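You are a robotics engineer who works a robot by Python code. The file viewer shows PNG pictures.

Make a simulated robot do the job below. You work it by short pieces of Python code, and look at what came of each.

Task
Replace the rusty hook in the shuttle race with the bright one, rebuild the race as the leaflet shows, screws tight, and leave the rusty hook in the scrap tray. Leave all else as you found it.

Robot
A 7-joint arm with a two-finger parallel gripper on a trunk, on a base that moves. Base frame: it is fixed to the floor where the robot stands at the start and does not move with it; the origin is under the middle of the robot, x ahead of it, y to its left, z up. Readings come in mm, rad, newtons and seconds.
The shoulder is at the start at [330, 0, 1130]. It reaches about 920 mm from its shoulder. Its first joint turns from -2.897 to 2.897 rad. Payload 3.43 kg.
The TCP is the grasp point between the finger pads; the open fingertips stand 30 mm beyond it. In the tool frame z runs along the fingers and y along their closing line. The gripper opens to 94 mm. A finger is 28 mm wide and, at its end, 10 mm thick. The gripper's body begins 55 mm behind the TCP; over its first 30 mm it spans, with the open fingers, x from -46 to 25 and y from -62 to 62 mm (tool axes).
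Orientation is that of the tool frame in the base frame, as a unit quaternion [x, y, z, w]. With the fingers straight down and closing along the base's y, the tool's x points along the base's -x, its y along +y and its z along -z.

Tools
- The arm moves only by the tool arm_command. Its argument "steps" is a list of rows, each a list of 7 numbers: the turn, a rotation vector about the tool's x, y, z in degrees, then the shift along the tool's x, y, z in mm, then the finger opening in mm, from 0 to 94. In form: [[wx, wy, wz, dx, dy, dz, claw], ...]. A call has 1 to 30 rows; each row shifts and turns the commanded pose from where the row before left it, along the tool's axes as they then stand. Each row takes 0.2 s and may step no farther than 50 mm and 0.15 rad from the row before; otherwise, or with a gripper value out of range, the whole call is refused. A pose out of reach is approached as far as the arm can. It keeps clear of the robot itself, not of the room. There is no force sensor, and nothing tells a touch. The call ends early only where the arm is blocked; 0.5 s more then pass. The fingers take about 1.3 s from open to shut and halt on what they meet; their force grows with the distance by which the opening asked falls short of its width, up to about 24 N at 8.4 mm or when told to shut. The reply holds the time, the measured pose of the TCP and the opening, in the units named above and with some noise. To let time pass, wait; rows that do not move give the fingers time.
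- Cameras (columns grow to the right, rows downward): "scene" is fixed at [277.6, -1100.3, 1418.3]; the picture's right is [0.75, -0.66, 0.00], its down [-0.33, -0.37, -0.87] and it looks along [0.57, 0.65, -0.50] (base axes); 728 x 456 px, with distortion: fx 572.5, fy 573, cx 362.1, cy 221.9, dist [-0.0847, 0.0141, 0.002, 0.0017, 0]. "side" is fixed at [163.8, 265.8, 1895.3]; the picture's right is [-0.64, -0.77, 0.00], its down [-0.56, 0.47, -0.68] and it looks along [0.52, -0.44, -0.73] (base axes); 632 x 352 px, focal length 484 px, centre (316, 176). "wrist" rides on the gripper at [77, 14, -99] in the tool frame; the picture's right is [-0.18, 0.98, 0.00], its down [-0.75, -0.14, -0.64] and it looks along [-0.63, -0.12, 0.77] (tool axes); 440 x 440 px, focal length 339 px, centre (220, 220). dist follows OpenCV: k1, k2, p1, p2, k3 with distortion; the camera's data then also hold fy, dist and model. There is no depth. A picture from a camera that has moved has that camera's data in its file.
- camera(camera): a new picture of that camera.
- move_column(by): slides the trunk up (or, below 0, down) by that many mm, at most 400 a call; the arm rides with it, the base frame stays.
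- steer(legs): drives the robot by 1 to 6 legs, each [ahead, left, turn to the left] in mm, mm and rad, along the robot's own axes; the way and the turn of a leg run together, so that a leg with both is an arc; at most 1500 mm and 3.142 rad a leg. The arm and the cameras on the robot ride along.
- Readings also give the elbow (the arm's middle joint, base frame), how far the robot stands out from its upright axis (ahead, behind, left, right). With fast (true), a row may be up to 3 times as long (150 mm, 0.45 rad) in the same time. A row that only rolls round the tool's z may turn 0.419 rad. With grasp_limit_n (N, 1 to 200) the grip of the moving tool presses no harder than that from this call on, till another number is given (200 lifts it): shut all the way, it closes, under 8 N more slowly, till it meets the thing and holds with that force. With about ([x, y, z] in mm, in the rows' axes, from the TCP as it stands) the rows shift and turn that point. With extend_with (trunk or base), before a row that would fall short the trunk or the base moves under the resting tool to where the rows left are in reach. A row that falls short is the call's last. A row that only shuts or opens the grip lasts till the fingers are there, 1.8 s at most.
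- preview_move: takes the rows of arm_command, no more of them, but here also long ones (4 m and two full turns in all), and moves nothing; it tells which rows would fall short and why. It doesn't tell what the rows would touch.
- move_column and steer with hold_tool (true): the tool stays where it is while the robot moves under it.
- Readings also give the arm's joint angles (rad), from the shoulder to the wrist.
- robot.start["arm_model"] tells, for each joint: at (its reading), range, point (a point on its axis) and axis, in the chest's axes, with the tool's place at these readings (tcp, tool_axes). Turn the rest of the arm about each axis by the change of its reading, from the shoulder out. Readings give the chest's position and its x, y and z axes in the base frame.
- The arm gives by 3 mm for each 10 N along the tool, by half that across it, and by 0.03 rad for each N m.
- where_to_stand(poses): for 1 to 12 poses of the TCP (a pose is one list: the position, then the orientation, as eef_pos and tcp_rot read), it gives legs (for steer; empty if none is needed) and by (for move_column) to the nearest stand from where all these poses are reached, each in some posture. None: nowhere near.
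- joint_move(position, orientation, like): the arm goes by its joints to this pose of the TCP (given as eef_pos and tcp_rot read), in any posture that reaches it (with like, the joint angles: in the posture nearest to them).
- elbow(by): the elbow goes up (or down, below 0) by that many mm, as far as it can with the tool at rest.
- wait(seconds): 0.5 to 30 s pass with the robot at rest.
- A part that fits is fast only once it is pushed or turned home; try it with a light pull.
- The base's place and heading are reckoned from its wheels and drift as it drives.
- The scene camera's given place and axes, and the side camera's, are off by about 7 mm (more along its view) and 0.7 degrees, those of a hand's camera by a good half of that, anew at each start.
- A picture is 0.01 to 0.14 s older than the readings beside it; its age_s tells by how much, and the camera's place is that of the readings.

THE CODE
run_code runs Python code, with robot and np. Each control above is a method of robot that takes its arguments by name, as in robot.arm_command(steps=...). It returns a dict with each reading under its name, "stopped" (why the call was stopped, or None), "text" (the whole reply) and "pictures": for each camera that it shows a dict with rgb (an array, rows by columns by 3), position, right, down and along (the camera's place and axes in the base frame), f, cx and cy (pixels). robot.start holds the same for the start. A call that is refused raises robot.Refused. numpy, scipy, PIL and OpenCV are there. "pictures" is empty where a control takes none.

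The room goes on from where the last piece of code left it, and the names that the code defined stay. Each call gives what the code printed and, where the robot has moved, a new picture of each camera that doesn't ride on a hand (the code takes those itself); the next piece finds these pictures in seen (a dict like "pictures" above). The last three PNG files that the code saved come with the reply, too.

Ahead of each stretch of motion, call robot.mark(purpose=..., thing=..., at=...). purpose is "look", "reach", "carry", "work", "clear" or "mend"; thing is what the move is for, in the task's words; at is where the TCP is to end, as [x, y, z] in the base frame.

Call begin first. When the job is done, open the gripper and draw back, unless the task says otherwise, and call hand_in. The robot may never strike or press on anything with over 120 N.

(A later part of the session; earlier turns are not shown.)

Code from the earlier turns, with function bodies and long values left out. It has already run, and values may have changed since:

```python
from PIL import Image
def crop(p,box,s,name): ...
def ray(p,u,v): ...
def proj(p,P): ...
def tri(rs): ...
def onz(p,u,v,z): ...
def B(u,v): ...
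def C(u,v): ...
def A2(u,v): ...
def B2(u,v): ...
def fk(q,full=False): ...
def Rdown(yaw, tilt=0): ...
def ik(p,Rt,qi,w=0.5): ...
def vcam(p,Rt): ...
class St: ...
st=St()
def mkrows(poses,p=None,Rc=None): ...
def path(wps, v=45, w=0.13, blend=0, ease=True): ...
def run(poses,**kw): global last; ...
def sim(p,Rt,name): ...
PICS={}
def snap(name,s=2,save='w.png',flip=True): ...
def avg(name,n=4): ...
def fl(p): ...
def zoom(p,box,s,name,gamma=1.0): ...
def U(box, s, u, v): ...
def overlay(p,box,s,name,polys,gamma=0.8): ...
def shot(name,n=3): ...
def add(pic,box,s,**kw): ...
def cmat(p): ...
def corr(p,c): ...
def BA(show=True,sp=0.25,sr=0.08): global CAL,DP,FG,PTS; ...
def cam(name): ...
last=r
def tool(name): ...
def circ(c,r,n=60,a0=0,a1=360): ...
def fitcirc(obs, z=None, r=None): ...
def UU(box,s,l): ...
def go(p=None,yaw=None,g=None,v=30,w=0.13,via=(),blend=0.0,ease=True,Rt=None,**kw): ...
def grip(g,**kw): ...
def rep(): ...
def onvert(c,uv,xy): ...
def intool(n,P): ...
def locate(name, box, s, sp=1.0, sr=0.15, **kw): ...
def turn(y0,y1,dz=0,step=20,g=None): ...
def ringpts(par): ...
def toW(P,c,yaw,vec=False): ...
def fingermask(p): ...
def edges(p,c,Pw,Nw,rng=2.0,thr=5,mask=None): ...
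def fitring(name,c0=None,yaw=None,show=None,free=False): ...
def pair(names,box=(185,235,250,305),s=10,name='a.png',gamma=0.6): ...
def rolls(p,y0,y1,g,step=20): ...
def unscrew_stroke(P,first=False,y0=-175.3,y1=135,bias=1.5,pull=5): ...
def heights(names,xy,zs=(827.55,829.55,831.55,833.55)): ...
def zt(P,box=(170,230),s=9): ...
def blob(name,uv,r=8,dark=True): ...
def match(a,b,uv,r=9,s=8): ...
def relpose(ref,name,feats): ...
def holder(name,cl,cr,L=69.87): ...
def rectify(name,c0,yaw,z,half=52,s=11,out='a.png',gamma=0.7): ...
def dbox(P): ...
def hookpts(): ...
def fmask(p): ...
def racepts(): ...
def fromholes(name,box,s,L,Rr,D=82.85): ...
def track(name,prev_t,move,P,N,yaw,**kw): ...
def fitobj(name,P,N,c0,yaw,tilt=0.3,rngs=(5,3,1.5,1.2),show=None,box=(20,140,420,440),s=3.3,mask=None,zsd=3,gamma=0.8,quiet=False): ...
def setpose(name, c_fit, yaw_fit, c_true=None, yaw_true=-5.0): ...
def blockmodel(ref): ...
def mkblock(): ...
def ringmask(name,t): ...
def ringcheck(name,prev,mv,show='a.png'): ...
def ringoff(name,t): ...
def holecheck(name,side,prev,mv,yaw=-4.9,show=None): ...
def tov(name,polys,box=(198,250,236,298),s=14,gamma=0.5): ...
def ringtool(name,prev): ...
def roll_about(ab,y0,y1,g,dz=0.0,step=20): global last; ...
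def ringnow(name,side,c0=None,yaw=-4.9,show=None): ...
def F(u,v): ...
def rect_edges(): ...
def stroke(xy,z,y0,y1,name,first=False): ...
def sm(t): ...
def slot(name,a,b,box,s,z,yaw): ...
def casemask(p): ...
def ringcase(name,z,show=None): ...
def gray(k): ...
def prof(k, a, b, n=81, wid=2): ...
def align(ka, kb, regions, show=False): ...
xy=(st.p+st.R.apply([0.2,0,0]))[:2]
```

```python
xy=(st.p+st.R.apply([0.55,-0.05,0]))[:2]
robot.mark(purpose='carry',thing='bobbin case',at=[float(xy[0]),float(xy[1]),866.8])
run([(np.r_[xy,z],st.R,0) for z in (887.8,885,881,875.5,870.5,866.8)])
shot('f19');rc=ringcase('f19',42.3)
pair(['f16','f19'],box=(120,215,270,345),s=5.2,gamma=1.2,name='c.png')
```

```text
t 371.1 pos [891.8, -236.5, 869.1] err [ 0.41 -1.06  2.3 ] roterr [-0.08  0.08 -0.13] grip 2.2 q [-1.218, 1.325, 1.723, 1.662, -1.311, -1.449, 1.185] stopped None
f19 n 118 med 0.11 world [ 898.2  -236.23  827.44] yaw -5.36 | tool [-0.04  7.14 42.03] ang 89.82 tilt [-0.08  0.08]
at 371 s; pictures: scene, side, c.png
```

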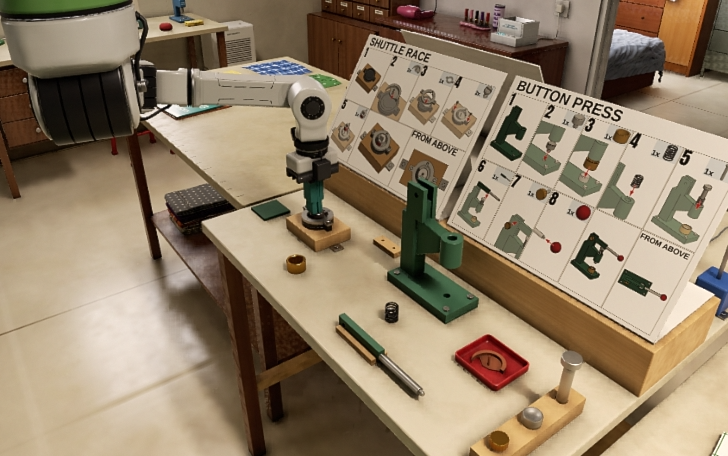

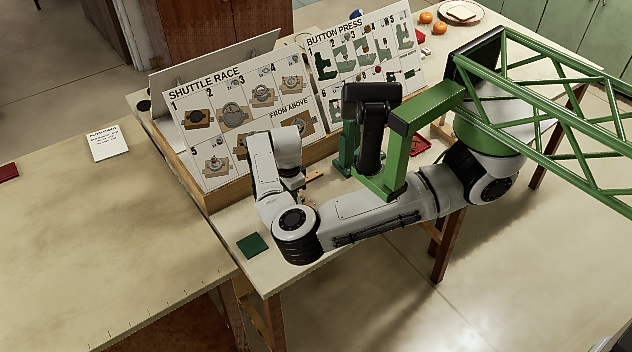

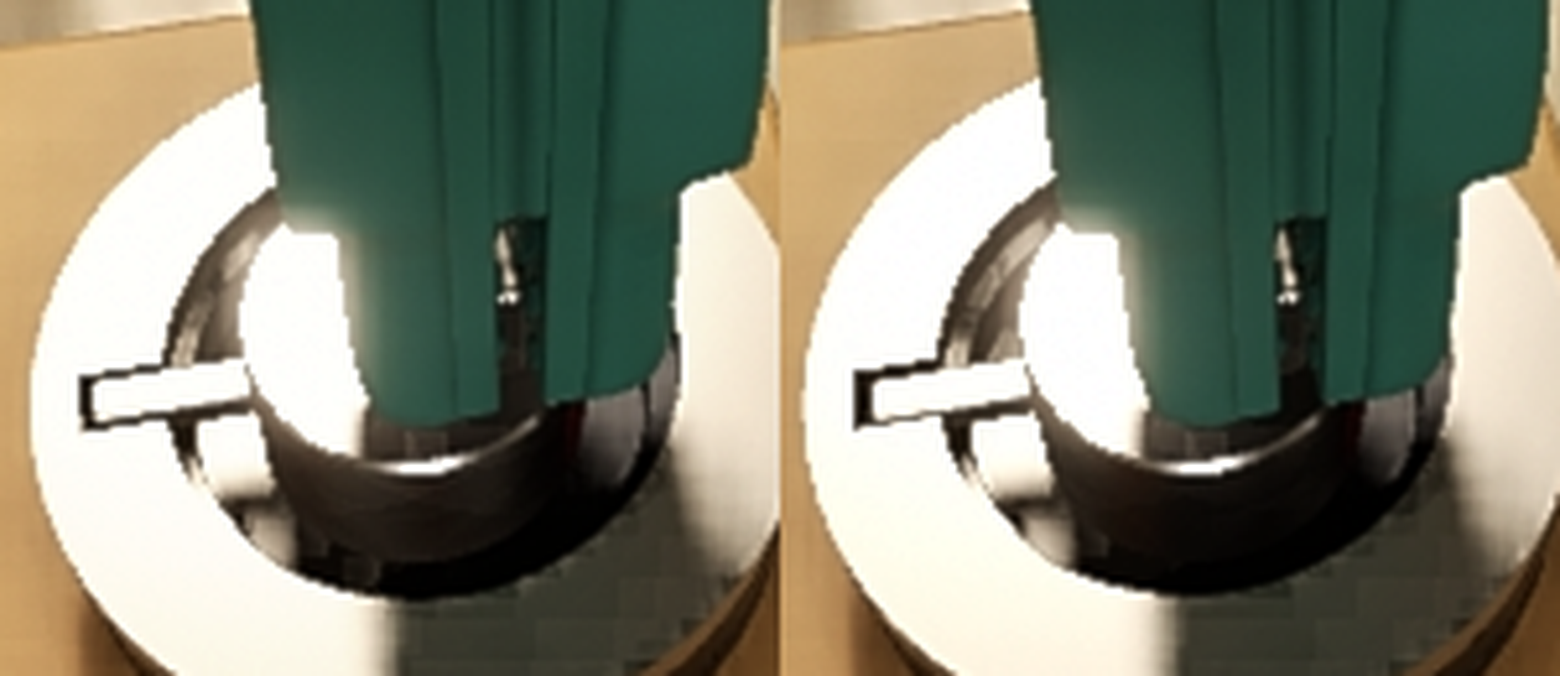

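```python
robot.mark(purpose='work',thing='bobbin case',at=[float(xy[0]),float(xy[1]),860.0])
run([(np.r_[xy,z],st.R,0) for z in (863.5,860,860,863.5,866.3)])
robot.mark(purpose='clear',thing='bobbin case',at=[float(xy[0]),float(xy[1]),902.0])
run([(np.r_[xy,866.3],st.R,14),(np.r_[xy,871],st.R,16),(np.r_[xy,881],st.R,24),(np.r_[xy,894],st.R,40),(np.r_[xy,902],st.R,56)])
p=shot('f20',6)
zoom(p,(80,200,360,440),4.5,'a.png',1.0)
zoom(PICS['r2'],(80,200,360,440),4.5,'b.png',1.0);print(PICS['r2']['cp'],(PICS['r2']['cR']*Rdown(0).inv()).as_rotvec(degrees=True).round(1))
```

```text
t 372.2 pos [891.7, -236.6, 869.0] err [ 0.31 -1.16  2.7 ] roterr [ 0.    0.   -0.13] grip 2.2 q [-1.218, 1.325, 1.721, 1.662, -1.309, -1.45, 1.185] stopped None
t 374.0 pos [891.1, -235.8, 905.6] err [-0.29 -0.36  3.6 ] roterr [ 0.08 -0.08 -0.13] grip 56.6 q [-1.223, 1.377, 1.681, 1.696, -1.363, -1.489, 1.171] stopped None
[ 895. -235.  902.] [  0.    0.  -95.3]
at 374 s; pictures: scene, side, a.png, b.png
```

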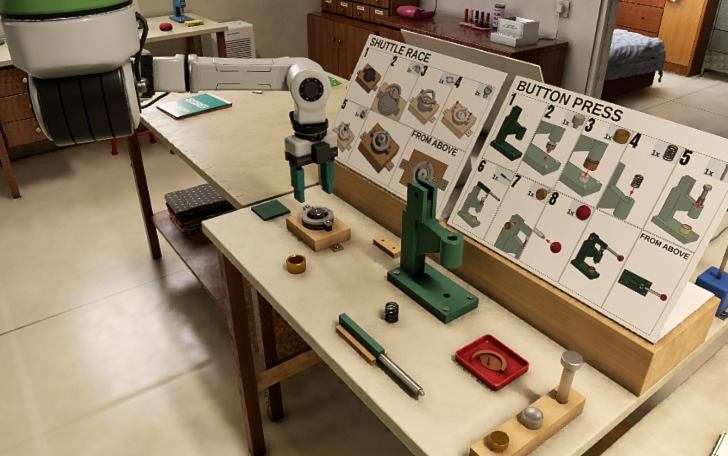

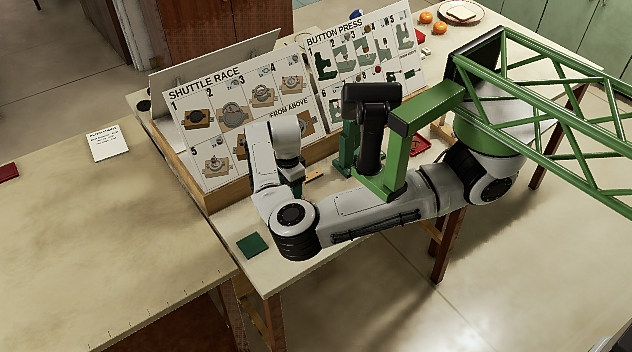

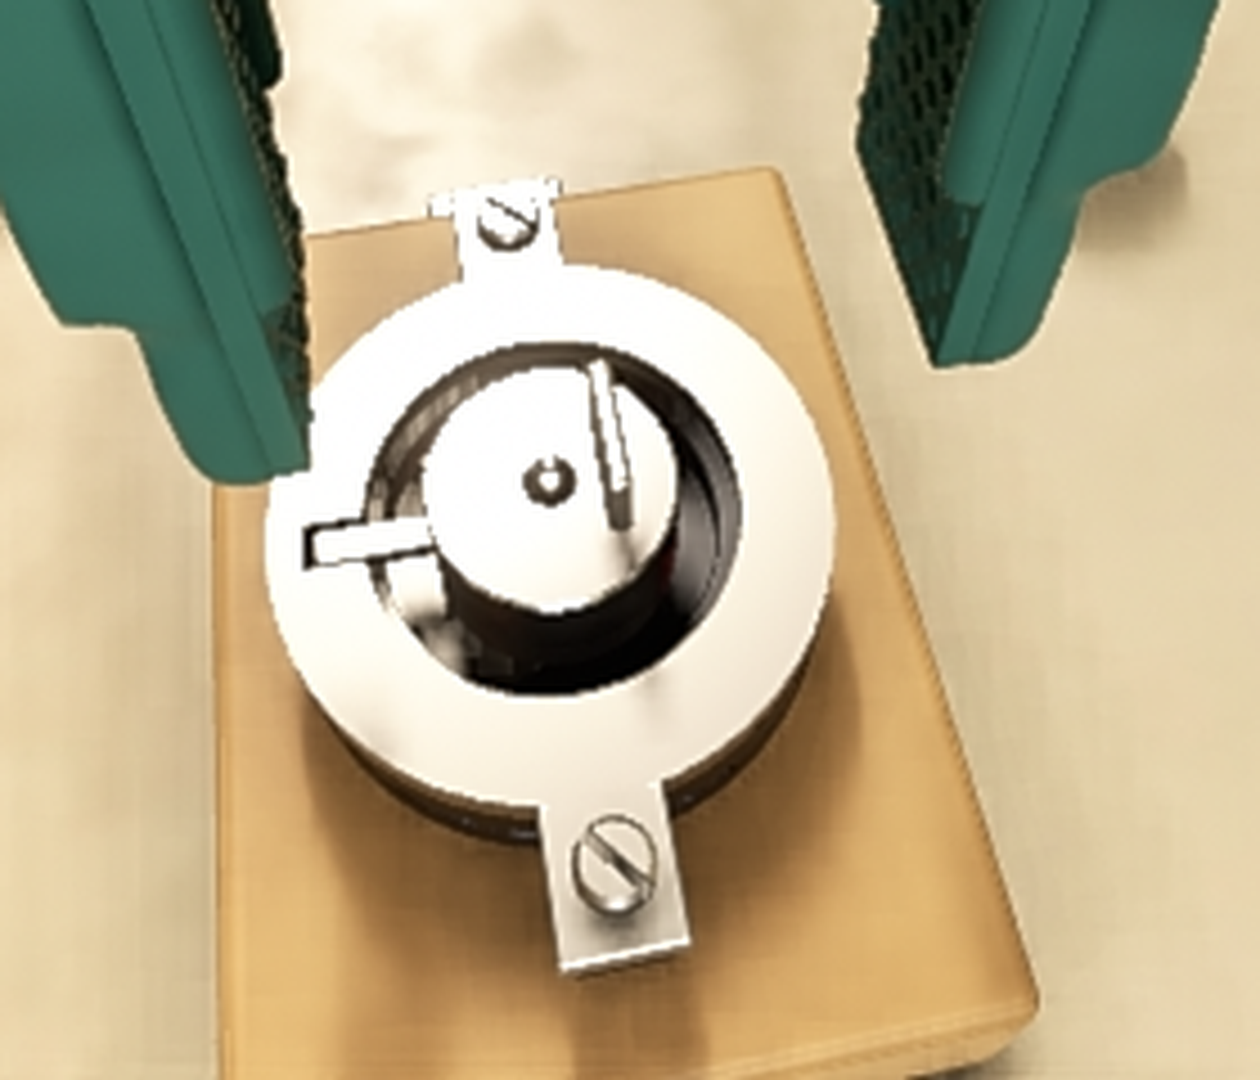

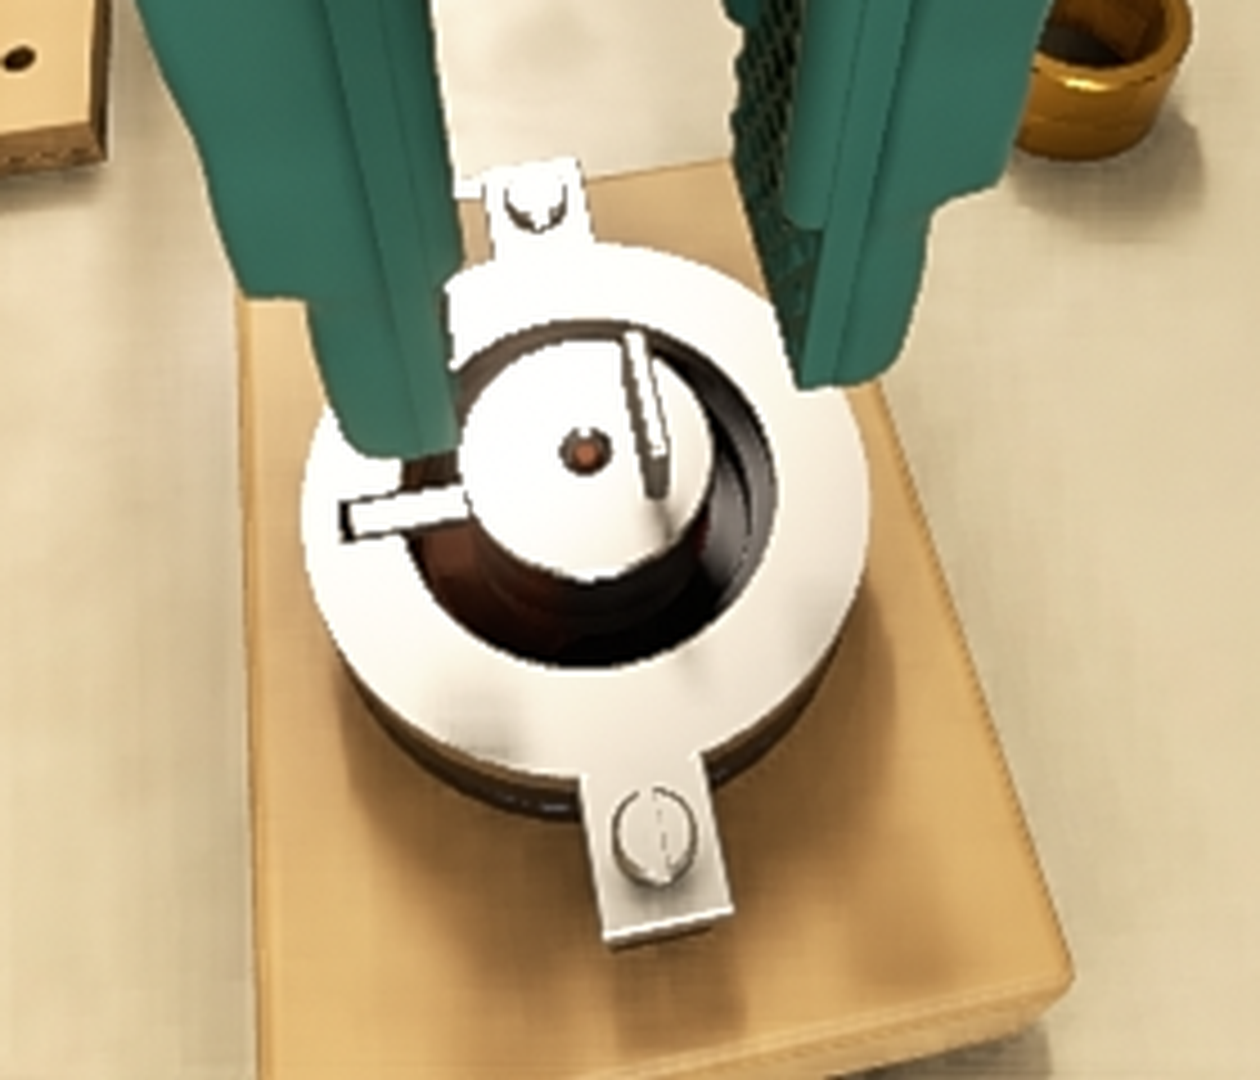

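```python
print([ (k,v) for k,v in last.items() if 'elbow' in k.lower()])
pe=np.array([860,-232,975.])
robot.mark(purpose='clear',thing='shuttle race',at=[float(x) for x in pe])
run(path([(pe,st.R,94)],v=25))
print([ (k,v) for k,v in last.items() if 'elbow' in k.lower()])
s1=np.mean([robot.camera(camera='scene')['pictures']['scene']['rgb'] for i in range(5)],0).astype('u1')
s0=robot.start['pictures']['scene']['rgb']
im=np.vstack([s0[170:456,190:640],s1[170:456,190:640]])
Image.fromarray(im).resize((1125,1430),Image.LANCZOS).save('a.png')
Image.fromarray(s1[325:400,445:540]).resize((950,750),Image.BICUBIC).save('b.png')
p=shot('f21',5);zoom(p,(0,120,440,440),3,'c.png',1.0)
```

```text
[('elbow', [617.1, -59.0, 1148.5])]
t 375.5 pos [860.5, -232.2, 978.2] err [ 0.5 -0.2  3.2] roterr [ 0.15 -0.33  0.03] grip 93.9 q [-1.302, 1.44, 1.552, 1.845, -1.449, -1.623, 1.124] stopped None
[('elbow', [590.8, -41.1, 1169.0])]
at 375 s; pictures: scene, side, a.png, b.png, c.png
```

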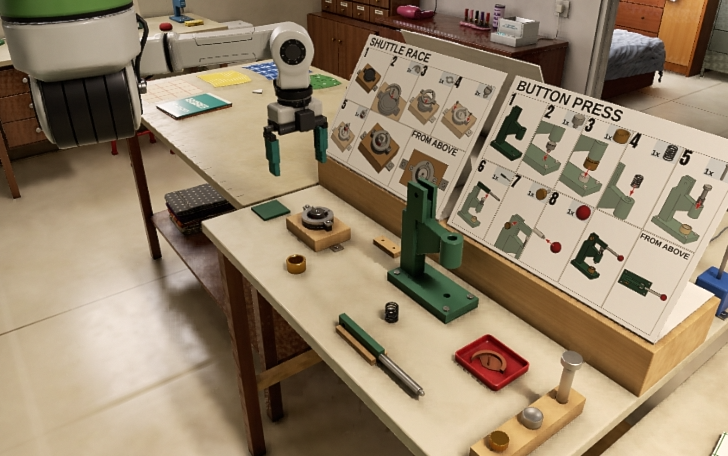

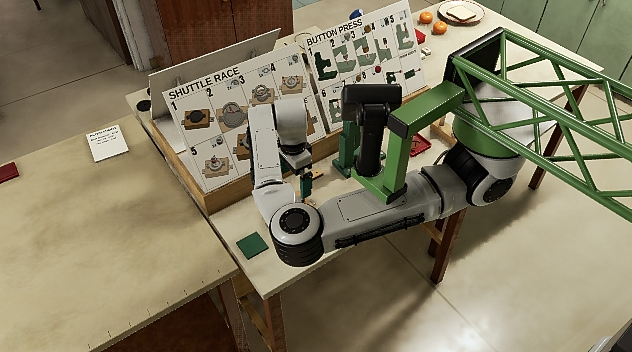

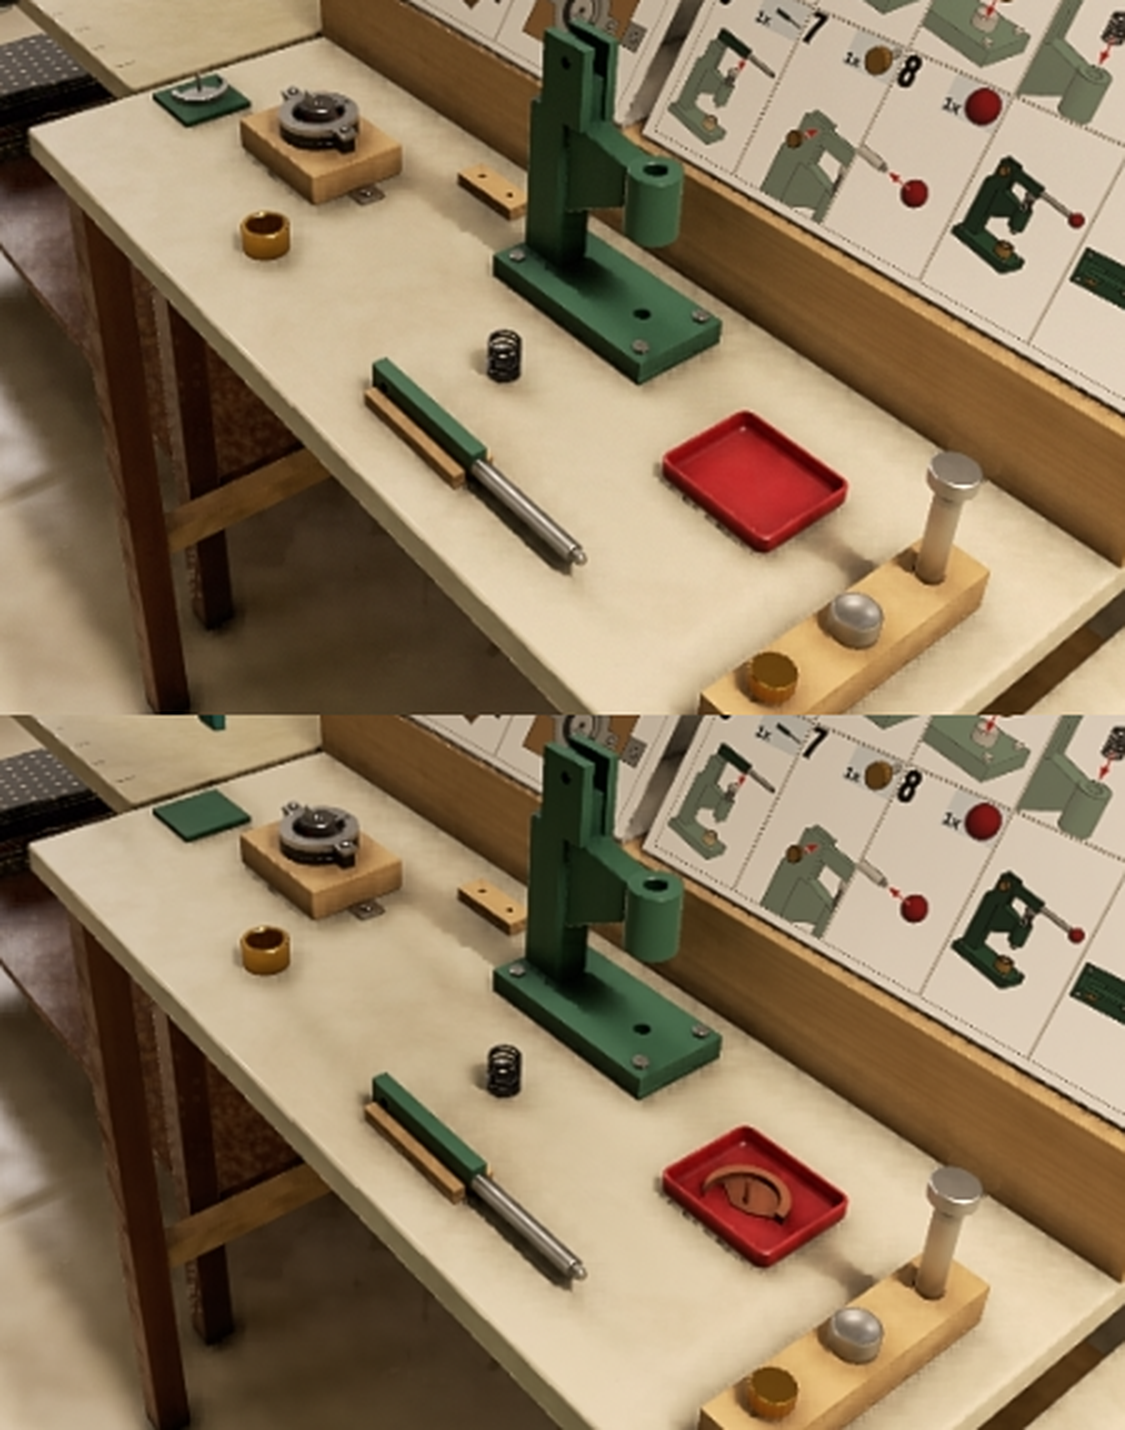

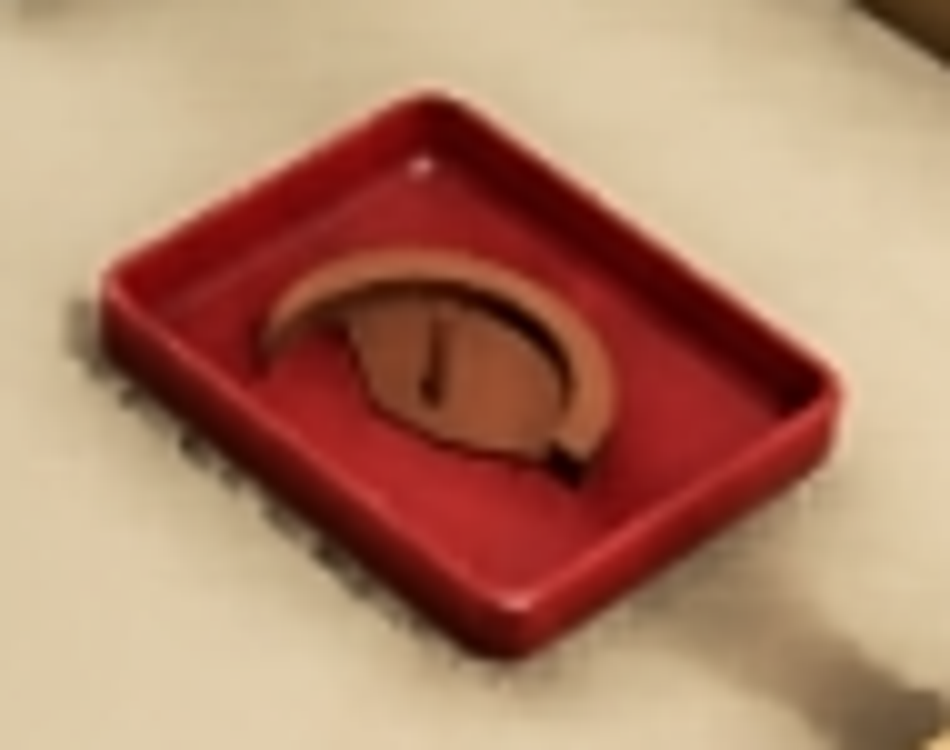

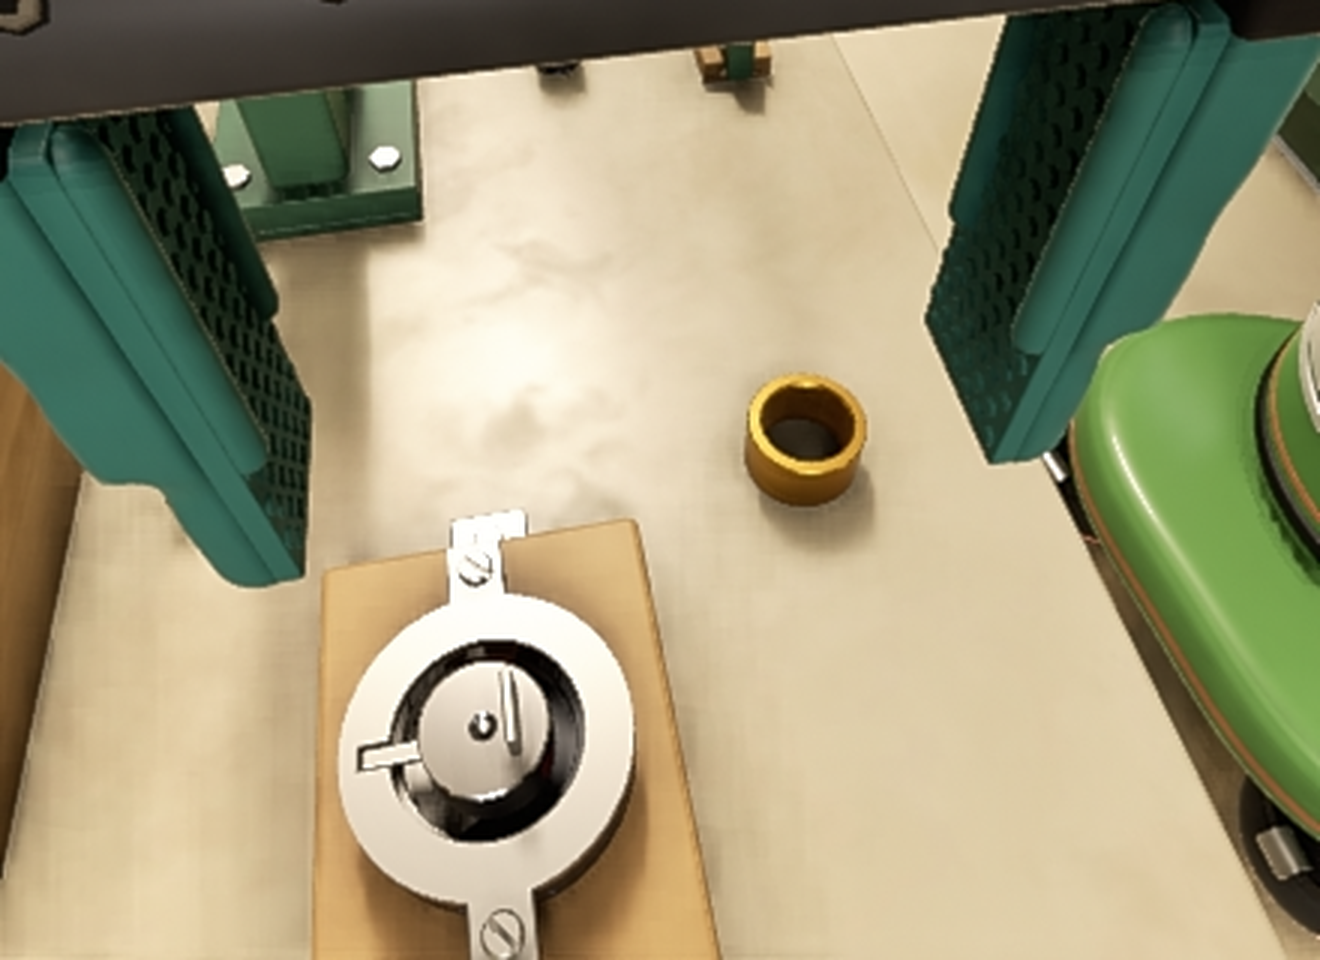

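Request:
hand_in()

```text
Handed in.
```

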